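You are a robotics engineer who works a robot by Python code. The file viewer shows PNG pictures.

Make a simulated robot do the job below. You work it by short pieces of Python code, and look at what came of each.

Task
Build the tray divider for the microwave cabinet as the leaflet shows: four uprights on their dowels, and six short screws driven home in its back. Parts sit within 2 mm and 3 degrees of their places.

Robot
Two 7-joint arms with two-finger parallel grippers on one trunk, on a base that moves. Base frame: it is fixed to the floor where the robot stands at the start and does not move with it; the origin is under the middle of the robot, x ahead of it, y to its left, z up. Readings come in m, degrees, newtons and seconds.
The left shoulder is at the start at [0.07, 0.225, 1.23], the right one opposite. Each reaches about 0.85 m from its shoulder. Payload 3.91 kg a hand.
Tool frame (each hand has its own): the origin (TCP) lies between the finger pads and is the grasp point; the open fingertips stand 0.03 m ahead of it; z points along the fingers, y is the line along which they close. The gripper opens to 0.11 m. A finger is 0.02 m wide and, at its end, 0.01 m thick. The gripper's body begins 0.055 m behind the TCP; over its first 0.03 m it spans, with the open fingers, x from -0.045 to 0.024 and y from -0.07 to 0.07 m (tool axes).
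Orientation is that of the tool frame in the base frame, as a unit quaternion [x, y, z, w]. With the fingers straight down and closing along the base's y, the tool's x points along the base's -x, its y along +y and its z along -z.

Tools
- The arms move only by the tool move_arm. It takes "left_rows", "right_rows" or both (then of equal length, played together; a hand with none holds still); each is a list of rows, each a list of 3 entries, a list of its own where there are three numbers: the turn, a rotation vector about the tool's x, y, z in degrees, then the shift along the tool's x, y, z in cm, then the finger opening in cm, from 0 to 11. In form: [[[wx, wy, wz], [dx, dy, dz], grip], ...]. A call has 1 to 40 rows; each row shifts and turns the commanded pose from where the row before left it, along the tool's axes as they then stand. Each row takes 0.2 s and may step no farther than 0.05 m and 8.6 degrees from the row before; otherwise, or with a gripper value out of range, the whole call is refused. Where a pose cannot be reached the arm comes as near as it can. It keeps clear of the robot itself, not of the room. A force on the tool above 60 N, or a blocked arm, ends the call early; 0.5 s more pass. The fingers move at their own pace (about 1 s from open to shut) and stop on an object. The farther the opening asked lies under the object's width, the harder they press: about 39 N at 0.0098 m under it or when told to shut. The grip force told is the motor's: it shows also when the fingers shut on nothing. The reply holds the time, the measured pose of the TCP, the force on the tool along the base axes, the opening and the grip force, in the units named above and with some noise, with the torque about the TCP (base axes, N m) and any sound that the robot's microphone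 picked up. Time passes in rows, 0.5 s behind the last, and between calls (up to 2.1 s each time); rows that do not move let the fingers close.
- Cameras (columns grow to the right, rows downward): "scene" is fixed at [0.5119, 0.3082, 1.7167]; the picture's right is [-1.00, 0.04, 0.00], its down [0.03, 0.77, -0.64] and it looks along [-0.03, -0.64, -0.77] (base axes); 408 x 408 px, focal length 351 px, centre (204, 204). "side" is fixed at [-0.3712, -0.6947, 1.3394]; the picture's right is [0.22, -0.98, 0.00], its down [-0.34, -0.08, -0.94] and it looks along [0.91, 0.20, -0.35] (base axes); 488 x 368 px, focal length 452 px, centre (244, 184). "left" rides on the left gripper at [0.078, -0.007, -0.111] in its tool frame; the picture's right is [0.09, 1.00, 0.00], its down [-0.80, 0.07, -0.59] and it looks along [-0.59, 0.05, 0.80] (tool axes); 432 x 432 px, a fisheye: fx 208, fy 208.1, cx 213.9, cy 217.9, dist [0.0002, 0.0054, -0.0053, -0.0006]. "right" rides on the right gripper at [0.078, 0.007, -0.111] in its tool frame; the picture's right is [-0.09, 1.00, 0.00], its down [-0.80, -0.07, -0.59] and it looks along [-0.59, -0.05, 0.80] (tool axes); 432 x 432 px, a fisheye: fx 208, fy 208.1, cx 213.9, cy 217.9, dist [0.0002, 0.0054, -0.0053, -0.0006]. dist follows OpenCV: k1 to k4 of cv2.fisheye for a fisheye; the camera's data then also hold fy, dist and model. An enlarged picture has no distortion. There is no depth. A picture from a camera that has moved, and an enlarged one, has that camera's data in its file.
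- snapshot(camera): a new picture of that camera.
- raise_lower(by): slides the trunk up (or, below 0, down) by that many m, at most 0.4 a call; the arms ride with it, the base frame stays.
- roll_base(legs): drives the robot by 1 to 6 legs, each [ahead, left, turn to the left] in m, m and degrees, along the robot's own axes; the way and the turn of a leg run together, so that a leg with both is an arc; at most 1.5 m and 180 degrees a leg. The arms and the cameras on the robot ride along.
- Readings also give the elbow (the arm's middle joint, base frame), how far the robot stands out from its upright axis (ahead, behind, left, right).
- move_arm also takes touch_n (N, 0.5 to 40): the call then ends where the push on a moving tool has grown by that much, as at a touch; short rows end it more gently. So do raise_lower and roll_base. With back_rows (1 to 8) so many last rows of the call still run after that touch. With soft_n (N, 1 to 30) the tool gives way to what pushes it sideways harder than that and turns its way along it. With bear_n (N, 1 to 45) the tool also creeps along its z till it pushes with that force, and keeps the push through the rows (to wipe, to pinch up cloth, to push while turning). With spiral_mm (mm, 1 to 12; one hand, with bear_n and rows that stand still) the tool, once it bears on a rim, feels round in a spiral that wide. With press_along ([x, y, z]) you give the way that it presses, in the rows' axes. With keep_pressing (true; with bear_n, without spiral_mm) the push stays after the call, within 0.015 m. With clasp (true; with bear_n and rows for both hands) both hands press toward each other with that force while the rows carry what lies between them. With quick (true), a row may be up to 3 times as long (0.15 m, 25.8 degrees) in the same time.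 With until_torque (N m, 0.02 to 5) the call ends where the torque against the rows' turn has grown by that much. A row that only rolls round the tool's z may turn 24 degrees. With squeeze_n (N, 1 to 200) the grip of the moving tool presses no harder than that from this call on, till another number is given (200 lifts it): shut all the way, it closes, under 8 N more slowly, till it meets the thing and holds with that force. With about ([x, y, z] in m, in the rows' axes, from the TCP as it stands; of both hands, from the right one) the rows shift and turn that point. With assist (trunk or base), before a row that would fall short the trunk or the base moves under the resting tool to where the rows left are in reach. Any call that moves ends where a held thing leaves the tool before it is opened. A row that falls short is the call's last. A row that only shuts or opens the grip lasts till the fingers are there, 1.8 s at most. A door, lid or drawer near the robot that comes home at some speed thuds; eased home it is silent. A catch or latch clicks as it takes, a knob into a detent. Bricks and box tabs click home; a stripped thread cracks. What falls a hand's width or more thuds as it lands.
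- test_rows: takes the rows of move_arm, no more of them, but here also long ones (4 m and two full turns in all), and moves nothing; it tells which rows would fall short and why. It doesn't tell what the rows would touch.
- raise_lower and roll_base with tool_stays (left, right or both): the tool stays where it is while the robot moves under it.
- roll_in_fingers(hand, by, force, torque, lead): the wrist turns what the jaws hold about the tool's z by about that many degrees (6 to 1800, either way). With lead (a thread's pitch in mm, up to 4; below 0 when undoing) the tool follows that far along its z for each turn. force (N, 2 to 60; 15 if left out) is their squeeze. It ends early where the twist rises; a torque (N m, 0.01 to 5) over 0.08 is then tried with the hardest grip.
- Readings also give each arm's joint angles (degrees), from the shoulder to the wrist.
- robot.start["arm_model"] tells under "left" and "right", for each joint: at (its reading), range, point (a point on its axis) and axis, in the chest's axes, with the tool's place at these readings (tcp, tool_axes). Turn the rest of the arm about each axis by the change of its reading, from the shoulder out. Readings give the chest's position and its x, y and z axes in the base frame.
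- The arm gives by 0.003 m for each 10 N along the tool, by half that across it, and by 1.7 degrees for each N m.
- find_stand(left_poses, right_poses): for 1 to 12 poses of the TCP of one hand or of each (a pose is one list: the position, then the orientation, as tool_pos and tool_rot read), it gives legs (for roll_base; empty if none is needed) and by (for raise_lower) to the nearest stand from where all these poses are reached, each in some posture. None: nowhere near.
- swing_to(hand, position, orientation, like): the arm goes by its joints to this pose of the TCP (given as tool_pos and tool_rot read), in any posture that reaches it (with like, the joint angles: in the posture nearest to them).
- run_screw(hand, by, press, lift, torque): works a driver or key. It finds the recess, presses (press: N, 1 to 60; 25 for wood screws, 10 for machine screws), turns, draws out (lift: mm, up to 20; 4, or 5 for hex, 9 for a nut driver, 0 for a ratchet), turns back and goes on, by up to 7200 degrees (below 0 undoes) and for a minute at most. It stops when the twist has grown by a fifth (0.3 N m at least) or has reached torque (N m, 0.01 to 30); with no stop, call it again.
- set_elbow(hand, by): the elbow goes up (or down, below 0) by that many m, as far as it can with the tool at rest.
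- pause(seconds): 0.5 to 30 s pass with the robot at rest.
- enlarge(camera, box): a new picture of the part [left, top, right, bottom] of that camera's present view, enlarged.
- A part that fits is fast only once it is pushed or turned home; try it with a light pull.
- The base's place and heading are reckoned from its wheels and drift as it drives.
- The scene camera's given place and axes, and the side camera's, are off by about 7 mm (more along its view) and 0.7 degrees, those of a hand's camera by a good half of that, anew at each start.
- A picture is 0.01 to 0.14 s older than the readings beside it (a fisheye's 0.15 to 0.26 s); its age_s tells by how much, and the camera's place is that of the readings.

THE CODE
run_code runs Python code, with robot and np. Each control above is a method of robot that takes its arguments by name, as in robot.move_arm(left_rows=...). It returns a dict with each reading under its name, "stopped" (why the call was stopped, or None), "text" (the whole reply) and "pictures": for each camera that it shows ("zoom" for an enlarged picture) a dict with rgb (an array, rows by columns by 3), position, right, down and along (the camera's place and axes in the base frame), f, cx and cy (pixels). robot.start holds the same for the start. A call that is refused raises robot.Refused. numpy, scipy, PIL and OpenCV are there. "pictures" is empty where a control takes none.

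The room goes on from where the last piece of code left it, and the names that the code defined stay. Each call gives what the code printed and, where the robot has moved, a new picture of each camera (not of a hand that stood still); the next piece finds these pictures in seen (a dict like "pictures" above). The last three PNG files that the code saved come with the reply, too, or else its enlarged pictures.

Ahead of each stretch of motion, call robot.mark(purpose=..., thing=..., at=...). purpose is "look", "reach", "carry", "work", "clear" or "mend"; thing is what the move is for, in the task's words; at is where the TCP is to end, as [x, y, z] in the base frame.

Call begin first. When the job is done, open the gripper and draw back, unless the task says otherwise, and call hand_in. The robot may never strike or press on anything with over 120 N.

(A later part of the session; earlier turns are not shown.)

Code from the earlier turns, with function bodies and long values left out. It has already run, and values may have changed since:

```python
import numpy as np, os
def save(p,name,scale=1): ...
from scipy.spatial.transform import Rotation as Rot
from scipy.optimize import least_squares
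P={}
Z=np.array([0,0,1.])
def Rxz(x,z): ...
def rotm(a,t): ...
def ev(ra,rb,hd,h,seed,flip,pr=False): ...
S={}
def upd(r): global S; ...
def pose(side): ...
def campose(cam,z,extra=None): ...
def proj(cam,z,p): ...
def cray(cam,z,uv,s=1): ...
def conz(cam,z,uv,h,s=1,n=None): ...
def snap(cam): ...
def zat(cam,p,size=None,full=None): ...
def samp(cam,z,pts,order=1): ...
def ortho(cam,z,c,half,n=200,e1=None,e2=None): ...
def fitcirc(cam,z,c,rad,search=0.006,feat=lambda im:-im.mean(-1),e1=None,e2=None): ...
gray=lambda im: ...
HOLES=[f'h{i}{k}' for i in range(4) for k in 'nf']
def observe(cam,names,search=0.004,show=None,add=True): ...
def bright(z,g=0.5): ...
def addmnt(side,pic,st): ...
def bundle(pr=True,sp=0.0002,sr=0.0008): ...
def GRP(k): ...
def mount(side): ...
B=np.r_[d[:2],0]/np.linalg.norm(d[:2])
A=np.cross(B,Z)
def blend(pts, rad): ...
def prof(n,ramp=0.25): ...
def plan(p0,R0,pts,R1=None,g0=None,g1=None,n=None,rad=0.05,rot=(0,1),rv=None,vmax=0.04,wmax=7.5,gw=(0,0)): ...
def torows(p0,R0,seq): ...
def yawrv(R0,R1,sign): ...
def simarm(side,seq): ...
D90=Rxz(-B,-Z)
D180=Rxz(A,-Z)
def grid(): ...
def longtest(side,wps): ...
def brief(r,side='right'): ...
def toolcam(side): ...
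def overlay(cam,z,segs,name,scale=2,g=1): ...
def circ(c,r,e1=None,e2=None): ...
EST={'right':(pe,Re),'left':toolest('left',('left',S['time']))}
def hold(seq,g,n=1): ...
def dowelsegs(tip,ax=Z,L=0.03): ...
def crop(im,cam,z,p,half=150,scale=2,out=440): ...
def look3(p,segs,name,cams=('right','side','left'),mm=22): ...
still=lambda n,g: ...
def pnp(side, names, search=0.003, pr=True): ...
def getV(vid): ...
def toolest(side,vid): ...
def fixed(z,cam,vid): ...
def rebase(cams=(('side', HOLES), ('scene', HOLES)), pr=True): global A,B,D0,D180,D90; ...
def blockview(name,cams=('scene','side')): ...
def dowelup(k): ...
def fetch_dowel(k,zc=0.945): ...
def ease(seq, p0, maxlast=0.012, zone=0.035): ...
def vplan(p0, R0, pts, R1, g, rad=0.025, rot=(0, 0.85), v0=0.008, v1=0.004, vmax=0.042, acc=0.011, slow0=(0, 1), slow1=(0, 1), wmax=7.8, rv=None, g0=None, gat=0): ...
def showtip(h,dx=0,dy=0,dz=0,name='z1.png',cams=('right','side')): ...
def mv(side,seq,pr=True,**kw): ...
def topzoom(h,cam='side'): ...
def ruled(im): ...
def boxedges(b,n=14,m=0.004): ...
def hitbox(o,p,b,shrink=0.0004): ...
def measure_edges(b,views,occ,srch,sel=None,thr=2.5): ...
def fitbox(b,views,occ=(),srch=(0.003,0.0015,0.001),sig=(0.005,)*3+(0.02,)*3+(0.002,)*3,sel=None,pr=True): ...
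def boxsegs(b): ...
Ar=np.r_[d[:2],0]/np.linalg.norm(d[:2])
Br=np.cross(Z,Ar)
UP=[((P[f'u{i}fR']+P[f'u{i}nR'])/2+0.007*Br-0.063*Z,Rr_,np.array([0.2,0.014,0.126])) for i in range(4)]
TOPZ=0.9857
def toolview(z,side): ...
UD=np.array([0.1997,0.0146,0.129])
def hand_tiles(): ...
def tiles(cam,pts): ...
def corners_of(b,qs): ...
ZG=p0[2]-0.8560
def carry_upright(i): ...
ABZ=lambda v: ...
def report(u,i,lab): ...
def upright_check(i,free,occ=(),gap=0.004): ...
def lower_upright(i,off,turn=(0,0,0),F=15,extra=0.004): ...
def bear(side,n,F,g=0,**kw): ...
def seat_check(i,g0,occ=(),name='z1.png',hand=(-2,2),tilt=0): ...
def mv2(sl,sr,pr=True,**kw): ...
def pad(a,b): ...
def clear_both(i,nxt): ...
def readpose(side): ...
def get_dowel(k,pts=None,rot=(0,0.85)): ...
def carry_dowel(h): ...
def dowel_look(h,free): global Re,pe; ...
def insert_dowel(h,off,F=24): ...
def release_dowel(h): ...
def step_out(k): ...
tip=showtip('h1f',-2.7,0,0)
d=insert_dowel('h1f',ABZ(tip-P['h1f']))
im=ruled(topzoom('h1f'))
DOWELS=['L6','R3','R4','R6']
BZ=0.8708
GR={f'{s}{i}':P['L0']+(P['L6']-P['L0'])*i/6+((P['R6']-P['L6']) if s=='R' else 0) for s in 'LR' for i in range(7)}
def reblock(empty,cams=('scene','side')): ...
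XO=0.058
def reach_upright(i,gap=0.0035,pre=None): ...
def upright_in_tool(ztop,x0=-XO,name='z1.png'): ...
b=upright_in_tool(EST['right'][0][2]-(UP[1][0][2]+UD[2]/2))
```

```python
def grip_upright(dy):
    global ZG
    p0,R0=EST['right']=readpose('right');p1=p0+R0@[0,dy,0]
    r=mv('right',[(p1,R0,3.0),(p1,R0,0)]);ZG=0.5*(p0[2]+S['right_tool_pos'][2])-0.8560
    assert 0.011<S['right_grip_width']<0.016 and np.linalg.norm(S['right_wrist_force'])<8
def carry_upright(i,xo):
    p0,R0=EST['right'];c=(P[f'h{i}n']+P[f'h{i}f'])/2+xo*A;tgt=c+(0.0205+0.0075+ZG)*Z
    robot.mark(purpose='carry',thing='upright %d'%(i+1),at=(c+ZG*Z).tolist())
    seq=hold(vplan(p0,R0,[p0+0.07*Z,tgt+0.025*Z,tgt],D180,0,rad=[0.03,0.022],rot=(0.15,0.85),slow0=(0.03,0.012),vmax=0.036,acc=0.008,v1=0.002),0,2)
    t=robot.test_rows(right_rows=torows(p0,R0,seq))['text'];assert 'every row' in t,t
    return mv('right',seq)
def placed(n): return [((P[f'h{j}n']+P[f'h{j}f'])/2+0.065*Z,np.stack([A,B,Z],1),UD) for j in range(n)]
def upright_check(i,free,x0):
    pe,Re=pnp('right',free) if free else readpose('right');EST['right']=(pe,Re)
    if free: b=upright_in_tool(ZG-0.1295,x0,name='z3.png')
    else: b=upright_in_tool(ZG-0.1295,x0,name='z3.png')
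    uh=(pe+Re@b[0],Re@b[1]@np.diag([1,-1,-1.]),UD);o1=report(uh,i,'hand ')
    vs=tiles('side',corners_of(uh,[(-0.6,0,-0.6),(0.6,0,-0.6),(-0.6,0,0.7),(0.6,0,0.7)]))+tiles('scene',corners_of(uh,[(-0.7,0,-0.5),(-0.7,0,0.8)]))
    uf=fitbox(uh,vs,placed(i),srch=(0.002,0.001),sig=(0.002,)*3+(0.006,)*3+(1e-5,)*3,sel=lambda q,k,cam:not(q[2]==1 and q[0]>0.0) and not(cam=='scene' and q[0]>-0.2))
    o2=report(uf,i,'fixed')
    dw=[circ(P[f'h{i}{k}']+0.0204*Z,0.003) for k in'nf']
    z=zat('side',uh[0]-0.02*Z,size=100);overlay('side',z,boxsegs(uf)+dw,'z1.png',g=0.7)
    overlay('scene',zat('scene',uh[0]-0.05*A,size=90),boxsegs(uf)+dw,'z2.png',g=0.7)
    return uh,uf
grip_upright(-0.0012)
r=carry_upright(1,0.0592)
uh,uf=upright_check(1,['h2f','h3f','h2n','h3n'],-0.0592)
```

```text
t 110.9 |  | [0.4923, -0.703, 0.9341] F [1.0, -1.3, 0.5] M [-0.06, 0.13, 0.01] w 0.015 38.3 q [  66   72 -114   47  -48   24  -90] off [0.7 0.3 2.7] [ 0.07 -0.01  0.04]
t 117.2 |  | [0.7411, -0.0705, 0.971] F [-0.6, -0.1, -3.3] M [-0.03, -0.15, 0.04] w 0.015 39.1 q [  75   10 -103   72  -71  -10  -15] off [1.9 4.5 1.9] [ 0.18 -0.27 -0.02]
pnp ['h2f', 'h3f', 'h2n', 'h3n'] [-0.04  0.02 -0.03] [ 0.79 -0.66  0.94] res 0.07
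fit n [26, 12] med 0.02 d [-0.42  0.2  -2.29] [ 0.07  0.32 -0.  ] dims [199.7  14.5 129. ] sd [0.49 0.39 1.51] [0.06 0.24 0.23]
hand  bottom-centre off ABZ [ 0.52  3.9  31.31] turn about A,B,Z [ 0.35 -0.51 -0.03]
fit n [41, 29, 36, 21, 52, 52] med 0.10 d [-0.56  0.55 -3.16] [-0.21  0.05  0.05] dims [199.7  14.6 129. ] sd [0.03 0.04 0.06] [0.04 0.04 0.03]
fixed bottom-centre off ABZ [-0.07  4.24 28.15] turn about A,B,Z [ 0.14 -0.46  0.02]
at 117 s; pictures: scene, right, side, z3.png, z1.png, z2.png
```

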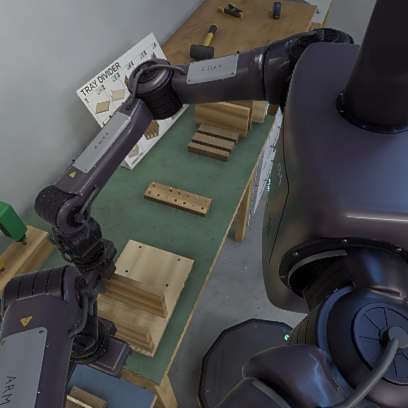

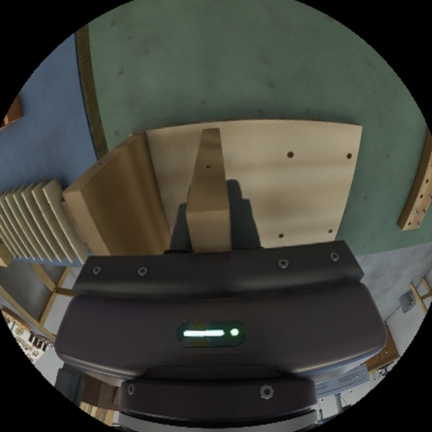

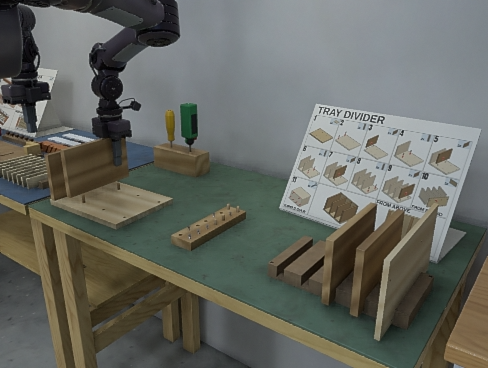

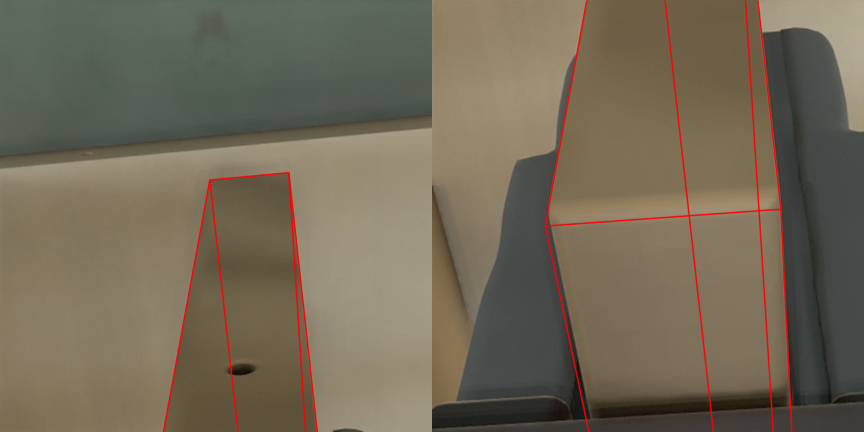

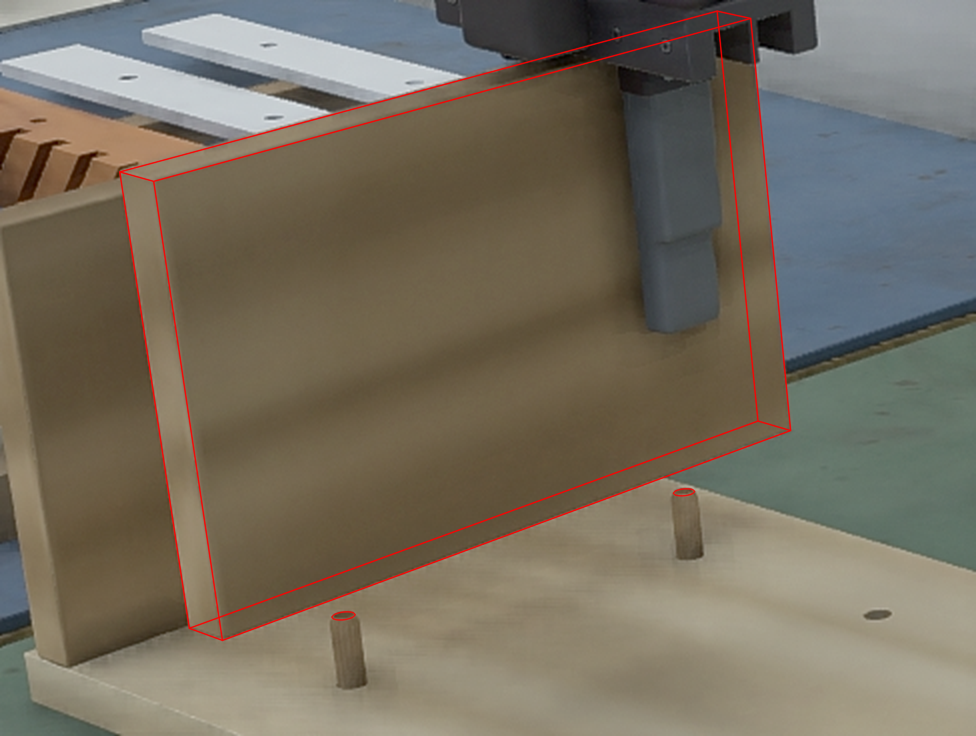

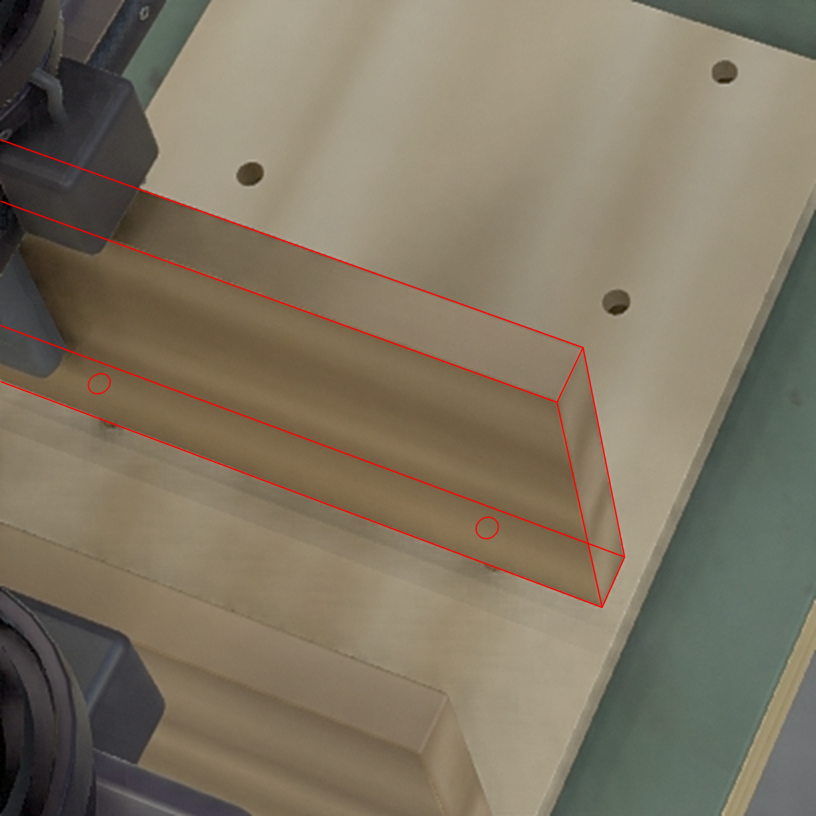

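```python
def lower_upright(i,off,turn=(0,0,0),F=12):
    p0,R0=EST['right'];dA,dB,dZ=np.array(off)/1000;c=(P[f'h{i}n']+P[f'h{i}f'])/2;b0=c+dA*A+dB*B+dZ*Z
    robot.mark(purpose='work',thing='upright %d onto its dowels'%(i+1),at=(c+XO*A+ZG*Z).tolist())
    Q=Rot.from_rotvec(-np.radians(turn[0]*A+turn[1]*B+turn[2]*Z)).as_matrix();R1=Q@R0
    p1=c+dZ*Z+Q@(p0-b0);clr=dZ-0.0205
    seq=[(p1-Z*clr*0.1,R1,0),(p1-Z*clr*0.35,R1,0),(p1-Z*clr*0.65,R1,0)];z=clr*0.65
    while z<dZ-0.004: z+=0.0025 if z<clr+0.003 else 0.003;seq.append((p1-Z*z,R1,0))
    r=mv('right',seq,touch_n=F);g=(dZ-(p0[2]-S['right_tool_pos'][2]))*1000;print('bottom above base mm (if no slip)',round(g,1));return g
def left_in(i,gap,xl=-0.068,go=True):
    c=(P[f'h{i}n']+P[f'h{i}f'])/2;pl,Rl=EST['left'];R1=Rxz(B,-Z)
    tl=c+xl*A+(gap/1000+0.13+0.03+0.005)*Z
    seqL=hold(vplan(pl,Rl,[tl+0.02*Z+0.01*B,tl],R1,0,rad=0.03,slow1=(0.015,0.012),rot=(0,0.7)),0)
    t=robot.test_rows(left_rows=torows(pl,Rl,seqL+[(tl-0.045*Z,R1,0)]))['text'];print(t)
    if go and 'every row' in t:
        robot.mark(purpose='reach',thing='top edge of upright %d'%(i+1),at=tl.tolist());mv('left',seqL);print('left over edge ABZ',ABZ(pose('left')[0]-tl),S['left_elbow'],S['right_elbow'])
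g=lower_upright(1,(-0.3,3.9,27.7),(0.15,-0.5,0))
assert g<18
left_in(1,g)
uf=seat_check(1,g,placed(1))
```

```text
t 119.6 | stopped in row 10 (right hand): the force on the tool change | [0.7409, -0.0752, 0.9554] F [1.0, 0.3, -4.4] M [0.0, -0.05, 0.0] w 0.015 39.1 q [  74   10 -103   70  -70   -9  -17] off [ 0.5  0.3 10.3] [ 0.01  0.42 -0.11]
bottom above base mm (if no slip) 13.3
every row is in reach
t 122.4 |  | [0.6217, -0.0274, 1.0419] F [-0.3, 0.6, 0.4] M [0.03, -0.03, 0.02] w 0.0 30.2 q [  90   14 -111  108  -70   -6   81] off [ 0.1 -0.8 -0.7] [0.03 0.16 0.08]
left over edge ABZ [ 0.39 -0.68 -0.73] [0.6776, 0.2351, 1.4073] [0.5772, -0.2892, 1.3242]
fit n [42, 30, 48, 29, 47, 47] med 0.06 d [ 0.57 -0.12  1.97] [-0.06  0.49 -0.02] dims [199.7  14.6 129.6] sd [0.03 0.04 0.04] [0.04 0.03 0.03]
seated bottom-centre off ABZ [ 0.01 -0.2  15.44] turn about A,B,Z [-0.06  0.49 -0.02]
gap near, far dowel mm [15.5 14.4]
at 122 s; pictures: scene, right, left, side, z1.png
```

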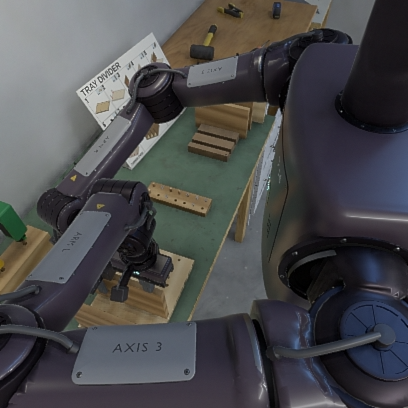

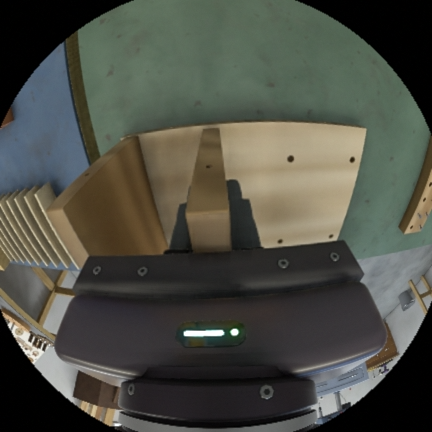

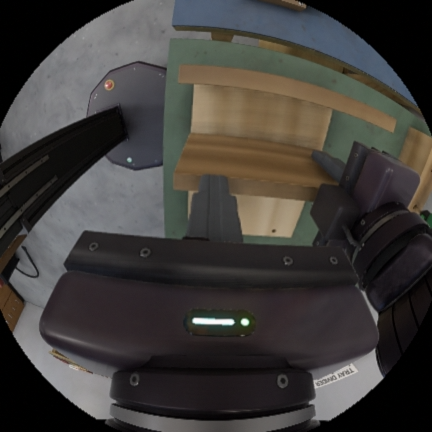

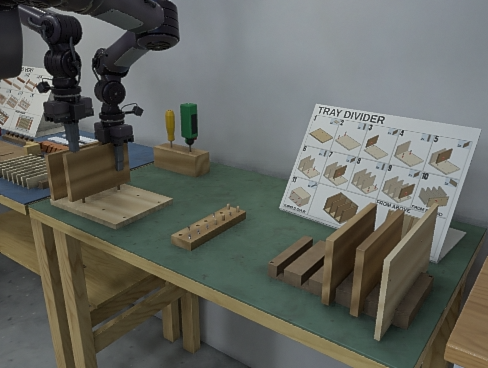

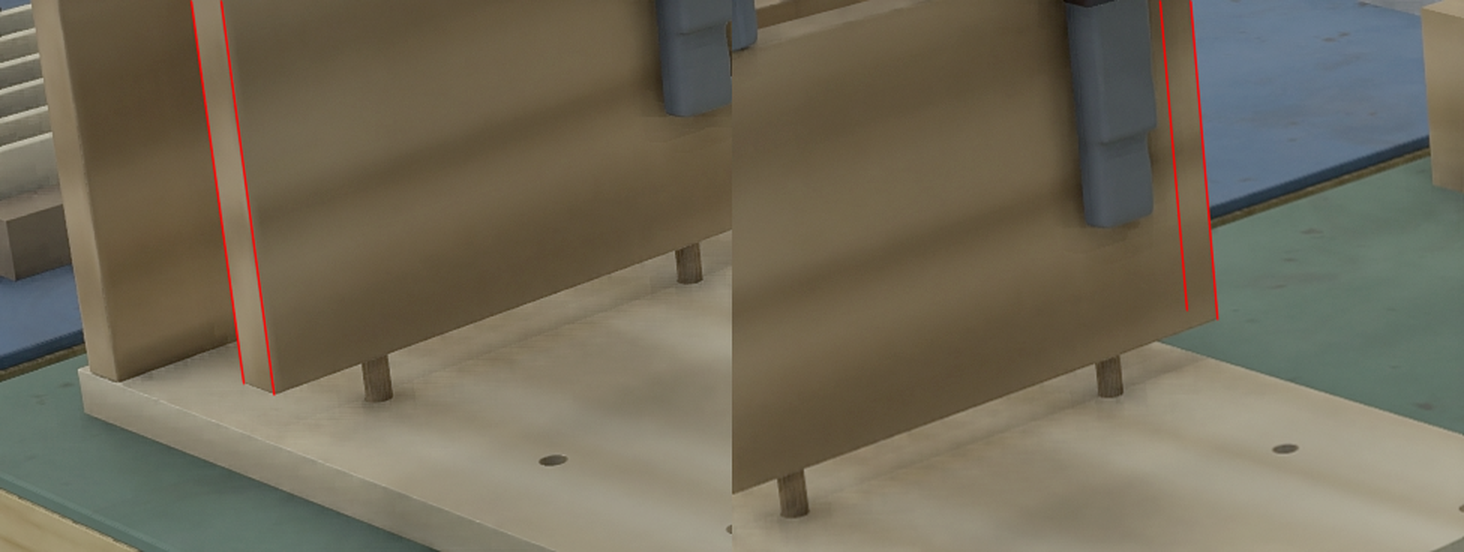

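```python
def press_both(i,n=14):
    c=(P[f'h{i}n']+P[f'h{i}f'])/2
    robot.mark(purpose='work',thing='upright %d, pressed home with both hands'%(i+1),at=(c+XO*A+0.075*Z).tolist())
    return mv2([(*EST['left'],0)]*n,[(*EST['right'],0)]*n,bear_n=45,soft_n=3)
r=press_both(1)
rebase((('side',HOLES[4:]),('scene',['h2n','h3n','h3f'])))
uf=seat_check(1,0.5,placed(1))
```

```text
left t 125.4 |  | [0.62, -0.0263, 1.0249] F [-0.7, 2.3, 44.9] M [0.04, 0.1, 0.04] w 0.0 30.0 q [  88   13 -112  105  -68   -8   78] off [ -1.6   0.6 -17.5] [-0.11 -0.12 -0.11]
right t 125.4 |  | [0.7402, -0.0752, 0.9408] F [-0.6, -0.7, 42.2] M [0.01, 0.14, 0.02] w 0.015 38.9 q [  72    8 -104   65  -68   -9  -20] off [ -0.7   0.  -14.6] [-0.2  -0.43  0.11]
base moved 4 [-0.46 -0.16] deg -0.050 res 0.07
fit n [26, 20, 41, 28, 37, 38] med 0.06 d [ 0.27  0.2  -0.19] [-0.07 -0.04  0.02] dims [199.7  14.6 129. ] sd [0.03 0.04 0.06] [0.05 0.04 0.03]
seated bottom-centre off ABZ [0.31 0.12 0.81] turn about A,B,Z [-0.07 -0.04  0.02]
gap near, far dowel mm [0.3 0.4]
at 125 s; pictures: scene, right, left, side, z1.png
```

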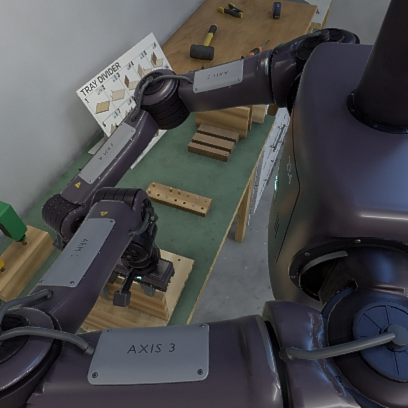

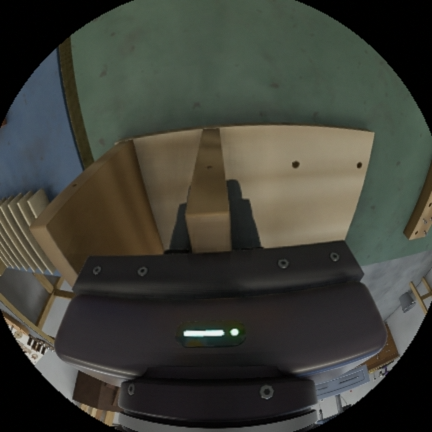

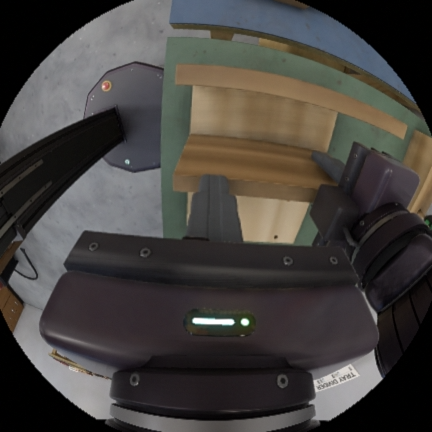

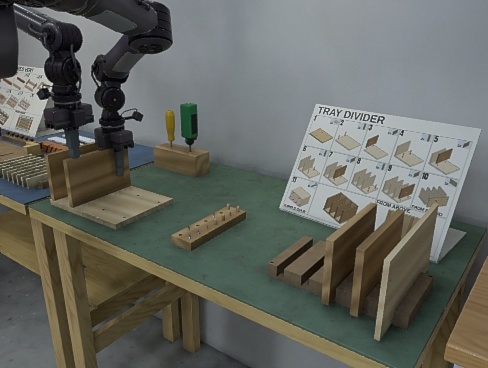

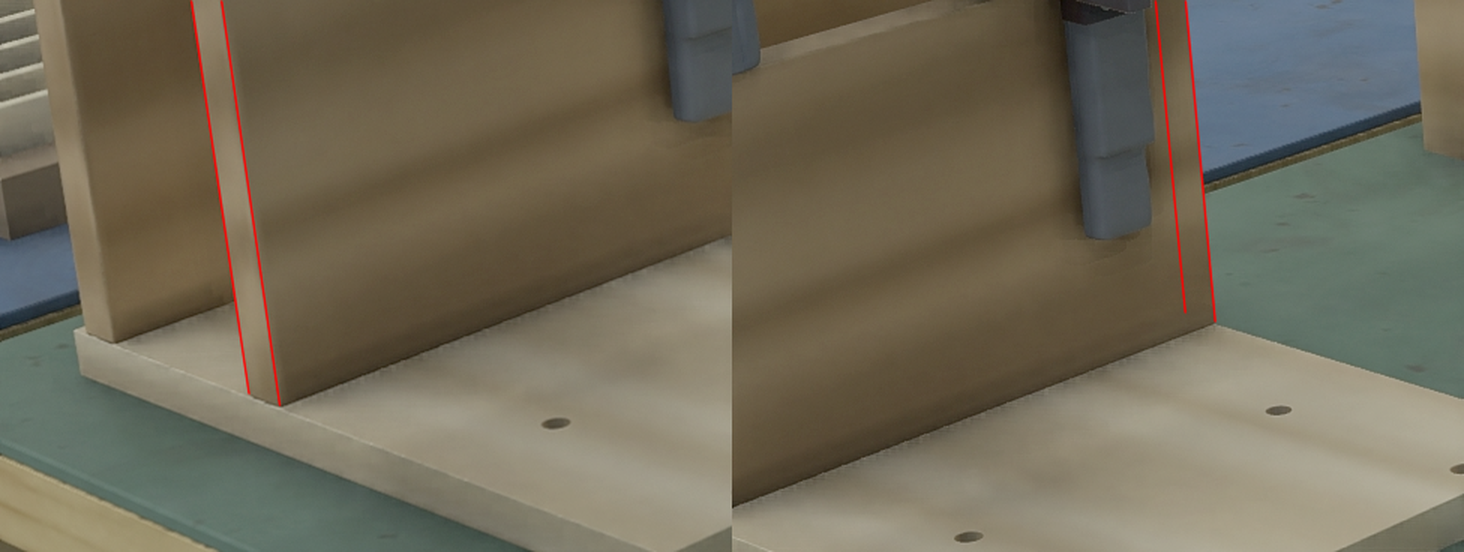

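```python
def extra_push(d=0.003):
    (pl,Rl),(p0,R0)=EST['left'],EST['right']
    return mv2([(pl-Z*x,Rl,0) for x in(d/2,d,d,d)],[(p0-Z*x,R0,0) for x in(d/2,d,d,d)])
r=extra_push()
uf=seat_check(1,0.5,placed(1))
```

```text
left t 126.3 |  | [0.6201, -0.0264, 1.0249] F [2.6, 1.7, 48.9] M [0.09, 0.13, -0.04] w 0.0 30.3 q [  88   13 -112  105  -68   -8   78] off [ 0.1 -0.1 23.2] [ 0.06 -0.1   0.  ]
right t 126.3 |  | [0.7402, -0.0753, 0.9406] F [-0.6, -3.3, 48.4] M [0.13, 0.21, 0.02] w 0.015 39.6 q [  72    8 -104   65  -68   -9  -20] off [ 0.  -0.1 21.8] [ 0.11 -0.02 -0.  ]
fit n [26, 20, 40, 28, 38, 37] med 0.06 d [ 0.35  0.18 -0.32] [-0.06  0.03  0.03] dims [199.7  14.6 129. ] sd [0.03 0.04 0.06] [0.05 0.04 0.03]
seated bottom-centre off ABZ [0.32 0.11 0.68] turn about A,B,Z [-0.06  0.03  0.03]
gap near, far dowel mm [0.2 0.1]
at 126 s; pictures: scene, side, z1.png
```

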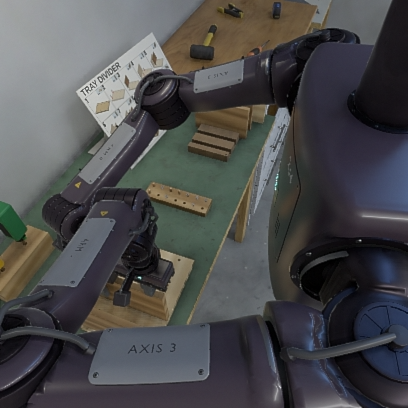

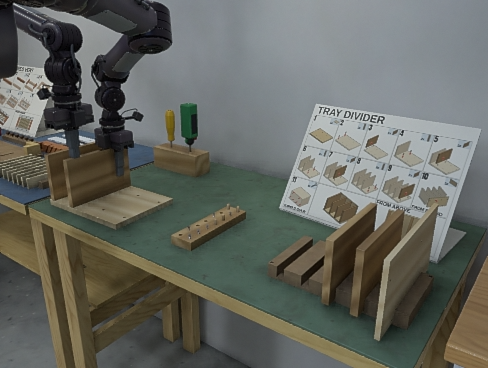

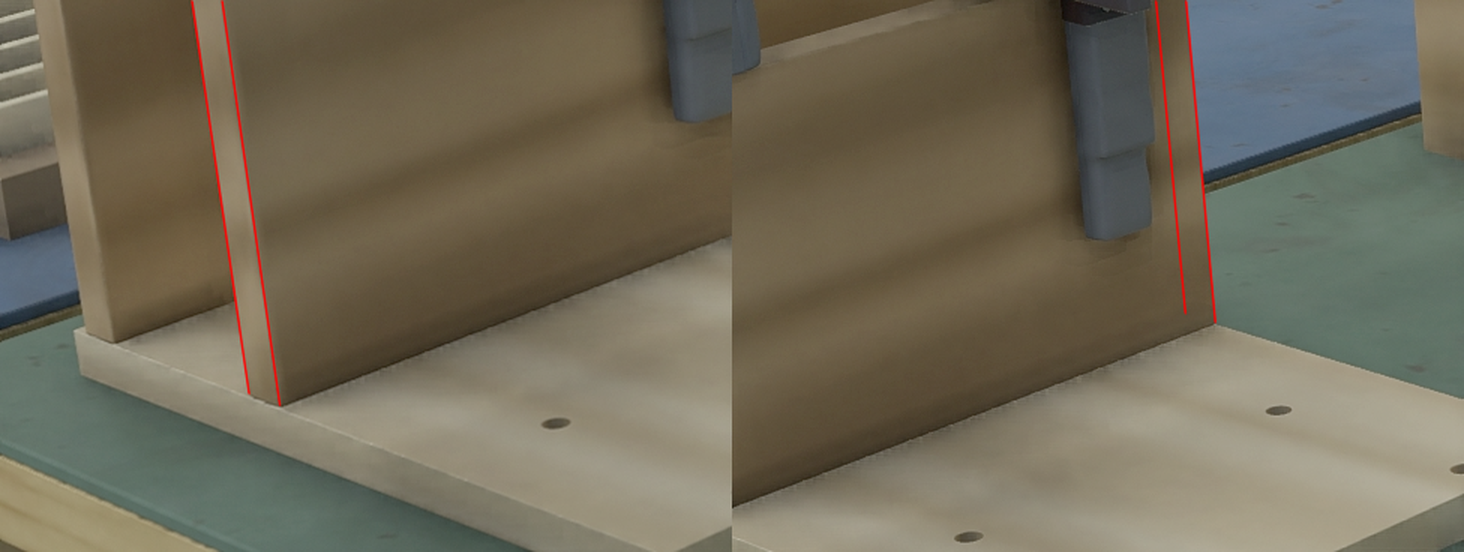

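```python
def clear_both(i,bl=0.16):
    (pl,Rl),(p0,R0)=EST['left'],EST['right'];c=(P[f'h{i}n']+P[f'h{i}f'])/2
    p1=p0+[0.002,0.003,0];p1[2]=S['right_tool_pos'][2];pl1=pl+[0.002,-0.003,0];pl1[2]=S['left_tool_pos'][2]
    tr=np.r_[p1[:2],1.040];tl=np.r_[(c-0.07*A+bl*B)[:2],1.06]
    robot.mark(purpose='clear',thing='upright %d'%(i+1),at=tr.tolist())
    sl=[((pl+pl1)/2,Rl,0),(pl1,Rl,0)]+vplan(pl1,Rl,[pl1+0.04*Z,tl],Rl,0,rad=0.025)
    sr=[((p0+p1)/2,R0,3.0),(p1,R0,3.0),(p1+0.001*Z,R0,3.0)]+vplan(p1+0.001*Z,R0,[tr],R0,3.0)
    r=mv2(*pad(sl,sr));EST['right']=readpose('right');EST['left']=readpose('left')
def get_dowel(k,pts=None,rot=(0,0.85)):
    p0,R0=EST['right'];tgt=P[k]+0.018*Z+0.0008*B
    robot.mark(purpose='reach',thing='dowel',at=tgt.tolist())
    seq=hold(vplan(p0,R0,pts+[tgt+0.05*Z,tgt],D90,2.0,rad=0.03,slow1=(0.025,0.009),rot=rot,acc=0.009,v1=0.002),0)
    t=robot.test_rows(right_rows=torows(p0,R0,seq))['text'];assert 'every row' in t,t
    r=mv('right',seq);assert 0.004<S['right_grip_width']<0.009
def carry_dowel(h):
    p0,R0=EST['right'];tgt=P[h]+0.057*Z-0.0008*B
    robot.mark(purpose='carry',thing='dowel',at=(P[h]+0.038*Z).tolist())
    seq=hold(vplan(p0,R0,[p0+0.055*Z,tgt+0.025*Z,tgt],D90,0,rad=[0.022,0.022],slow0=(0.025,0.010),acc=0.008,v1=0.002),0,2)
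    t=robot.test_rows(right_rows=torows(p0,R0,seq))['text'];assert 'every row' in t,t
    return mv('right',seq)
clear_both(1)
rebase((('side',HOLES[4:]),('scene',['h2n','h2f','h3n','h3f'])))
get_dowel('R3',[],rot=(0.1,0.85))
r=carry_dowel('h2n')
pe,Re=EST['right']=pnp('right',['h2n','h2f','h3n','h3f']);tip=showtip('h2n',-0.8,0,0)
```

```text
left t 129.6 |  | [0.6836, 0.1228, 1.0619] F [0.0, 1.2, -0.4] M [0.0, 0.0, 0.02] w 0.0 30.4 q [ 100   42 -118  118  -68   -4   60] off [3.3 0.9 1.9] [ 0.57  0.38 -0.  ]
right t 129.6 |  | [0.7404, -0.0735, 1.0376] F [0.0, 0.4, 0.4] M [-0.01, 0.0, 0.04] w 0.0298 0.1 q [  86   11 -106   81  -74    0   -8] off [-1.8 -1.3 -2.4] [-0.16  0.38  0.  ]
base moved 7 [ 0.03 -0.08] deg -0.047 res 0.11
t 135.3 |  | [0.5684, -0.4156, 0.9043] F [0.2, -0.4, 0.7] M [-0.02, 0.0, 0.0] w 0.006 39.1 q [  67   68 -111   95  -49  -12   36] off [0.9 0.2 1.2] [-0.1   0.35  0.27]
t 139.9 |  | [0.5979, -0.1069, 0.9227] F [0.6, 0.4, -0.4] M [0.03, 0.0, -0.02] w 0.006 39.0 q [  65   26 -106  100  -67  -27   83] off [ 0.5 -1.5  1.3] [-0.22 -0.29  0.11]
pnp ['h2n', 'h2f', 'h3n', 'h3f'] [-0.02  0.11 -0.04] [1.04 0.93 0.22] res 0.12
tip-hole A,B,Z mm [ 1.06 -0.15 10.9 ]
at 140 s; pictures: scene, right, left, side, z1.png
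```

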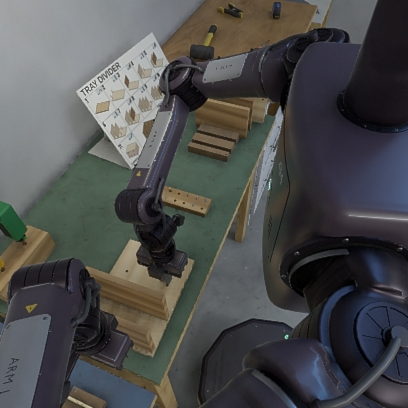

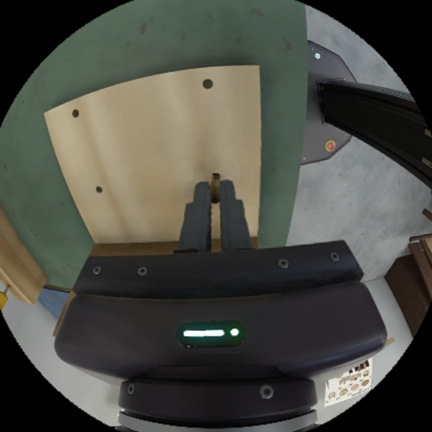

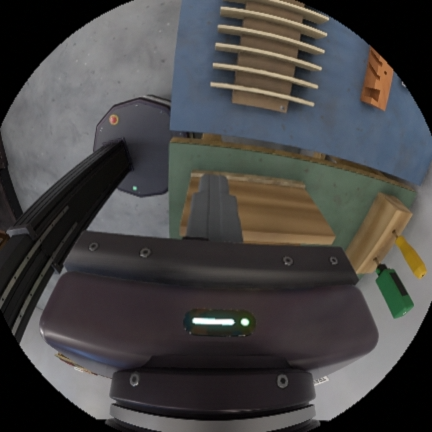

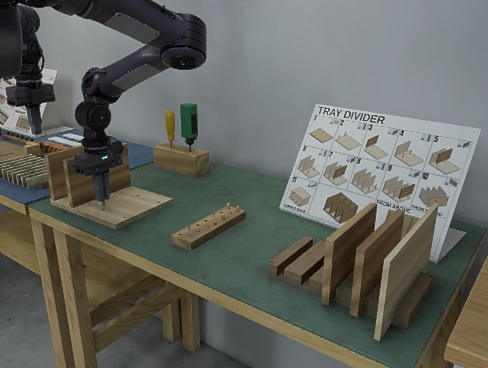

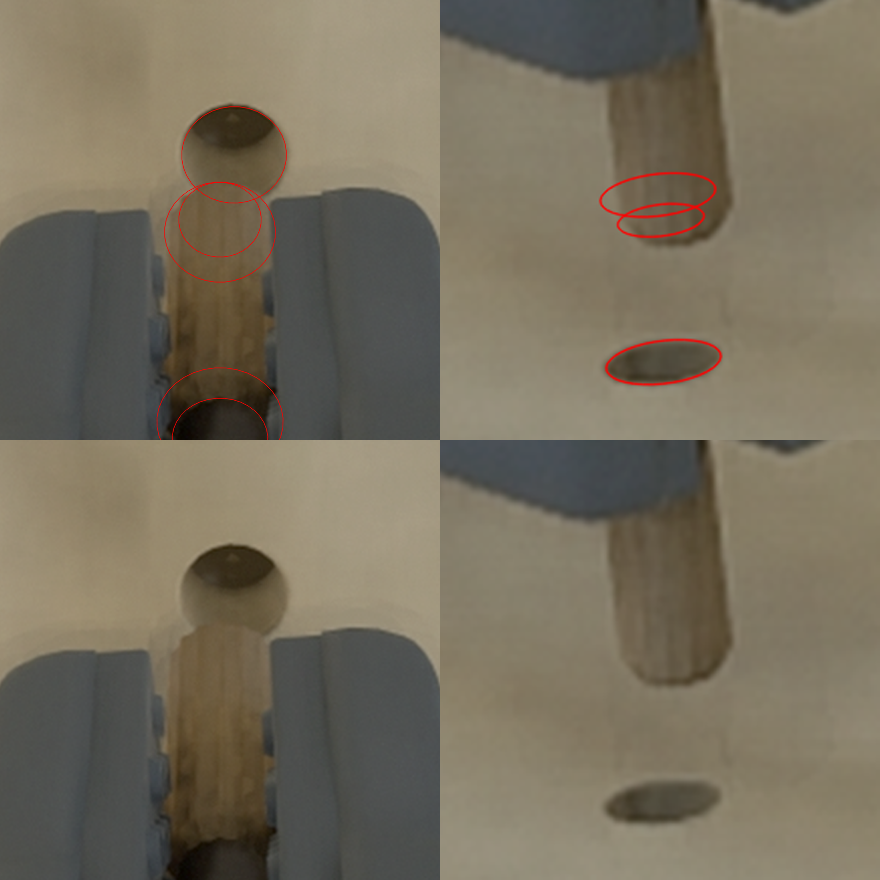

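```python
r=upd(robot.pause(seconds=0.7));print(S['right_tool_pos'])
pe,Re=EST['right']=pnp('right',['h2n','h2f','h3n','h3f']);tip=showtip('h2n',-1.3,0,0.65)
```

```text
[0.5978, -0.1067, 0.9227]
pnp ['h2n', 'h2f', 'h3n', 'h3f'] [ 0.01  0.05 -0.02] [ 0.58 -0.47 -0.19] res 0.06
tip-hole A,B,Z mm [ 1.38 -1.03  9.75]
at 141 s; pictures: scene, side, z1.png
```

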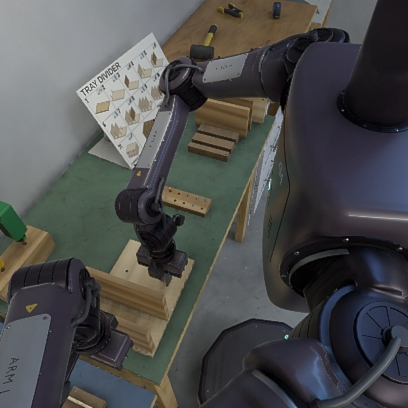

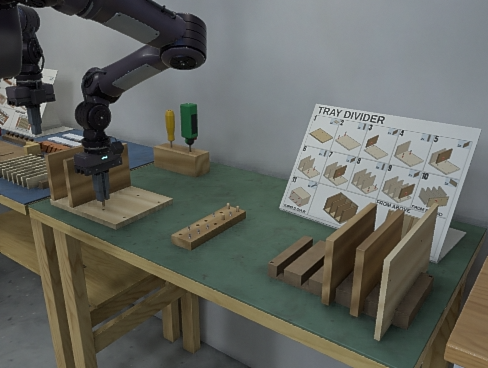

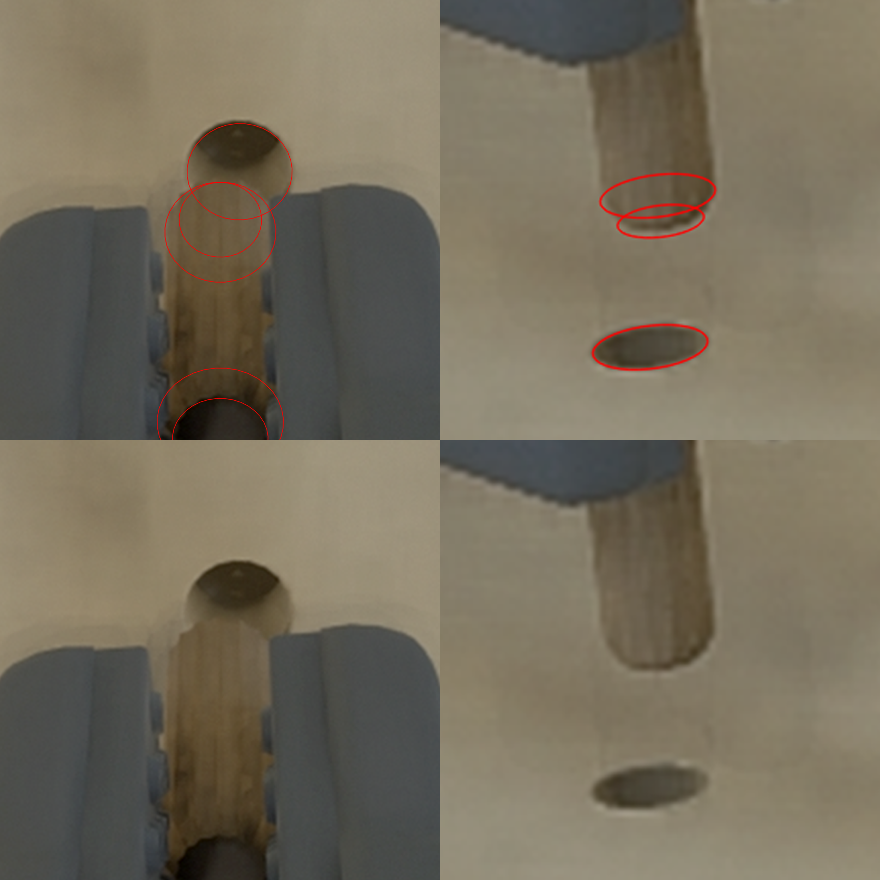

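```python
d=insert_dowel('h2n',(1.4,-1.1,10.2));assert d>8.5
release_dowel('h2n')
rebase((('side',HOLES[5:]),('scene',['h2f','h3n','h3f'])))
reblock(['L0','L2','L3','L5','R3'])
get_dowel('R4',step_out('R4'))
r=carry_dowel('h2f');upd(robot.pause(seconds=0.7))
pe,Re=EST['right']=pnp('right',['h2f','h3n','h3f']);tip=showtip('h2f',-1.0,0,0);save(ruled(topzoom('h2n')),'z2.png')
```

```text
t 142.8 |  | [0.5987, -0.1023, 0.8975] F [-1.4, -2.0, 18.3] M [-0.05, 0.07, -0.02] w 0.006 39.1 q [  62   25 -107   96  -63  -28   80] off [1.8 3.4 4.4] [-0.11  0.03 -0.  ]
hand went past the rim by mm 15.1
t 144.6 |  | [0.5967, -0.104, 0.9244] F [0.6, 0.9, -0.1] M [0.0, -0.02, 0.0] w 0.0201 0.1 q [  66   26 -106  100  -67  -27   84] off [-0.2  1.7 -1. ] [-0.11  0.03 -0.  ]
base moved 4 [-0.04  0.09] deg 0.004 res 0.07
block moved 9 [1.74 0.57] deg 0.34 res 0.13
t 149.2 |  | [0.5961, -0.4264, 0.9012] F [-0.8, -0.8, -0.1] M [0.01, -0.01, 0.01] w 0.0063 38.8 q [  67   65 -109   89  -50   -8   35] off [-0.9  0.5 -1.9] [ 0.22  0.29 -0.24]
t 154.0 |  | [0.7091, -0.1514, 0.9204] F [-0.3, 0.2, -0.1] M [-0.03, -0.03, 0.0] w 0.0063 39.0 q [  69   23 -103   79  -65  -15   67] off [ 0.9 -0.1 -1. ] [ 0.22 -0.13 -0.24]
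pnp ['h2f', 'h3n', 'h3f'] [-0.    0.05 -0.08] [ 0.44 -0.17 -0.77] res 0.09
tip-hole A,B,Z mm [ 1.07 -0.19  8.4 ]
at 155 s; pictures: scene, right, side, z1.png, z2.png
```

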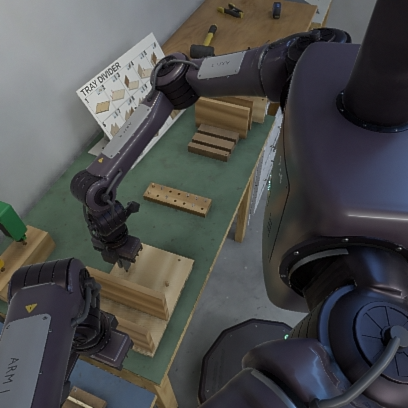

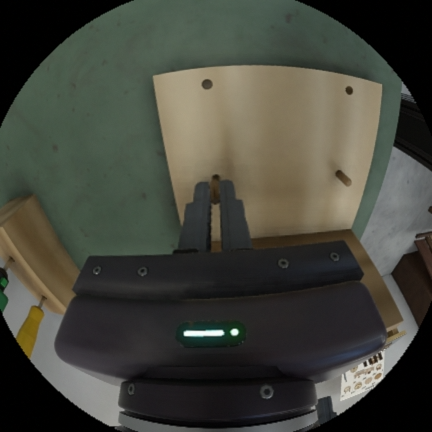

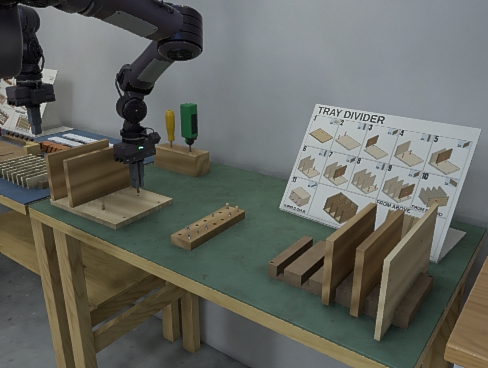

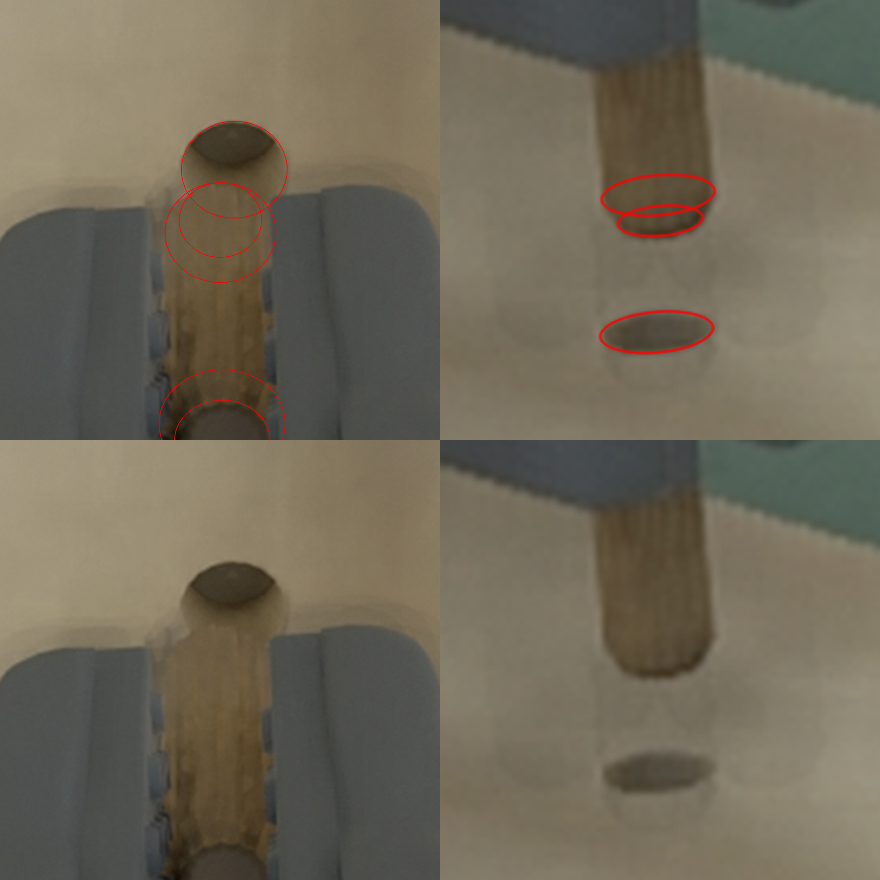

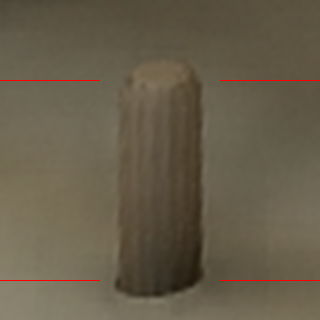

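```python
d=insert_dowel('h2f',(1.05,-0.1,8.3));assert d>8.5
release_dowel('h2f');im=ruled(topzoom('h2f'))
r=reach_upright(2,gap=0.0045)
rebase((('side',HOLES[6:]),('scene',['h3n','h3f'])))
b=upright_in_tool(EST['right'][0][2]-(UP[2][0][2]+UD[2]/2));print(b[0]*1000)
save(np.hstack([ruled(topzoom('h2n')),ruled(topzoom('h2f'))]),'z2.png')
```

```text
t 156.8 |  | [0.7096, -0.1498, 0.901] F [-1.8, -2.5, 15.5] M [-0.03, 0.05, -0.02] w 0.0064 38.8 q [  67   22 -104   75  -62  -15   65] off [1.7 1.9 8. ] [ 0.09  0.05 -0.05]
hand went past the rim by mm 11.5
t 158.6 |  | [0.7071, -0.1501, 0.9271] F [0.1, -0.3, 0.0] M [-0.03, 0.04, 0.0] w 0.0201 0.1 q [  70   24 -104   80  -65  -15   68] off [-0.8  1.6  1.7] [ 0.09  0.05 -0.05]
t 165.2 |  | [0.4731, -0.7494, 0.9343] F [-0.5, -0.2, 0.7] M [0.02, -0.01, -0.02] w 0.0342 0.1 q [  58   63 -112   24  -48   37  -98] off [ 3.7  1.9 -0.9] [-0.02 -0.11  0.21]
base moved 4 [-0.05 -0.03] deg -0.108 res 0.09
fit n [15, 7] med 0.01 d [-2.87  2.66 -0.43] [0.09 0.04 0.01] dims [199.7  15.5 129. ] sd [0.34 0.41 1.07] [0.08 0.17 0.23]
[-60.8673   2.6565  13.6851]
at 165 s; pictures: scene, right, side, z1.png, z2.png
```

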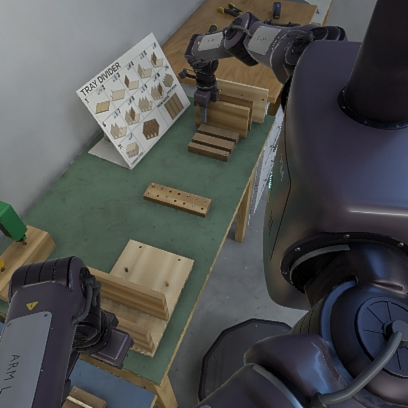

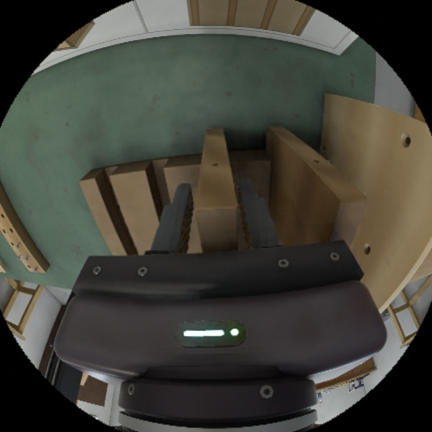

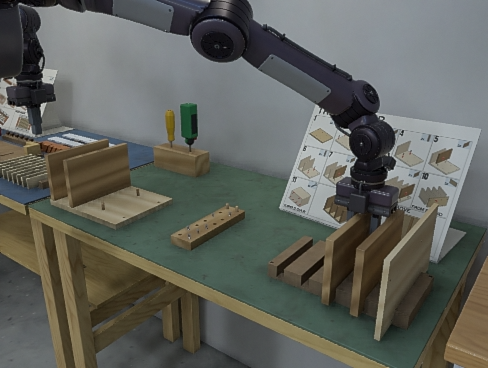

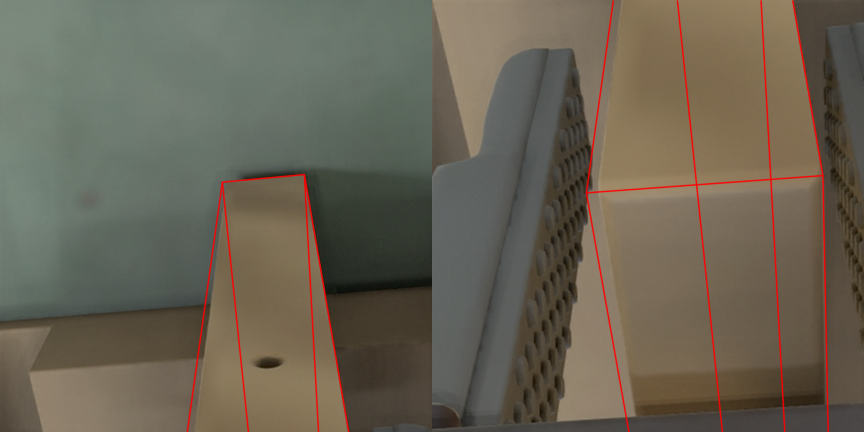

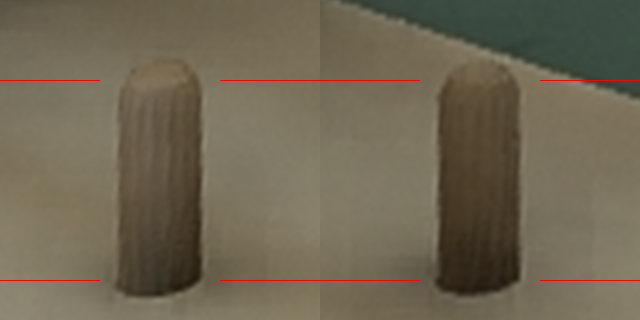

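```python
grip_upright(0.0026)
r=carry_upright(2,0.0605);upd(robot.pause(seconds=0.7))
uh,uf=upright_check(2,['h3f','h3n'],-0.0605)
```

```text
t 166.1 |  | [0.4714, -0.7537, 0.9344] F [0.3, -0.1, 0.2] M [-0.01, 0.1, -0.03] w 0.0147 39.0 q [  57   62 -114   21  -47   40  -97] off [-0.2 -1.3  0. ] [0.18 0.17 0.17]
t 172.7 |  | [0.7073, -0.1512, 0.9711] F [0.2, 0.9, -1.9] M [-0.05, -0.12, 0.0] w 0.0148 39.2 q [  73   26 -100   86  -71  -14  -18] off [-1.5 -0.4  0.3] [ 0.02  0.11 -0.18]
pnp ['h3f', 'h3n'] [-0.01  0.02 -0.02] [ 0.3  -0.09  0.22] res 0.03
fit n [26, 12] med 0.02 d [ 0.3   0.17 -0.32] [0.07 0.12 0.01] dims [199.7  14.6 129. ] sd [0.28 0.39 0.88] [0.06 0.15 0.23]
hand  bottom-centre off ABZ [-0.73 -1.32 28.7 ] turn about A,B,Z [-0.09  0.15 -0.22]
fit n [41, 30, 33, 18, 53, 52] med 0.09 d [-0.21  0.17 -2.23] [-0.02  0.07  0.05] dims [199.7  14.6 129. ] sd [0.03 0.04 0.06] [0.04 0.04 0.03]
fixed bottom-centre off ABZ [-1.03 -1.18 26.46] turn about A,B,Z [-0.11  0.23 -0.18]
at 173 s; pictures: scene, right, side, z3.png, z1.png, z2.png
```

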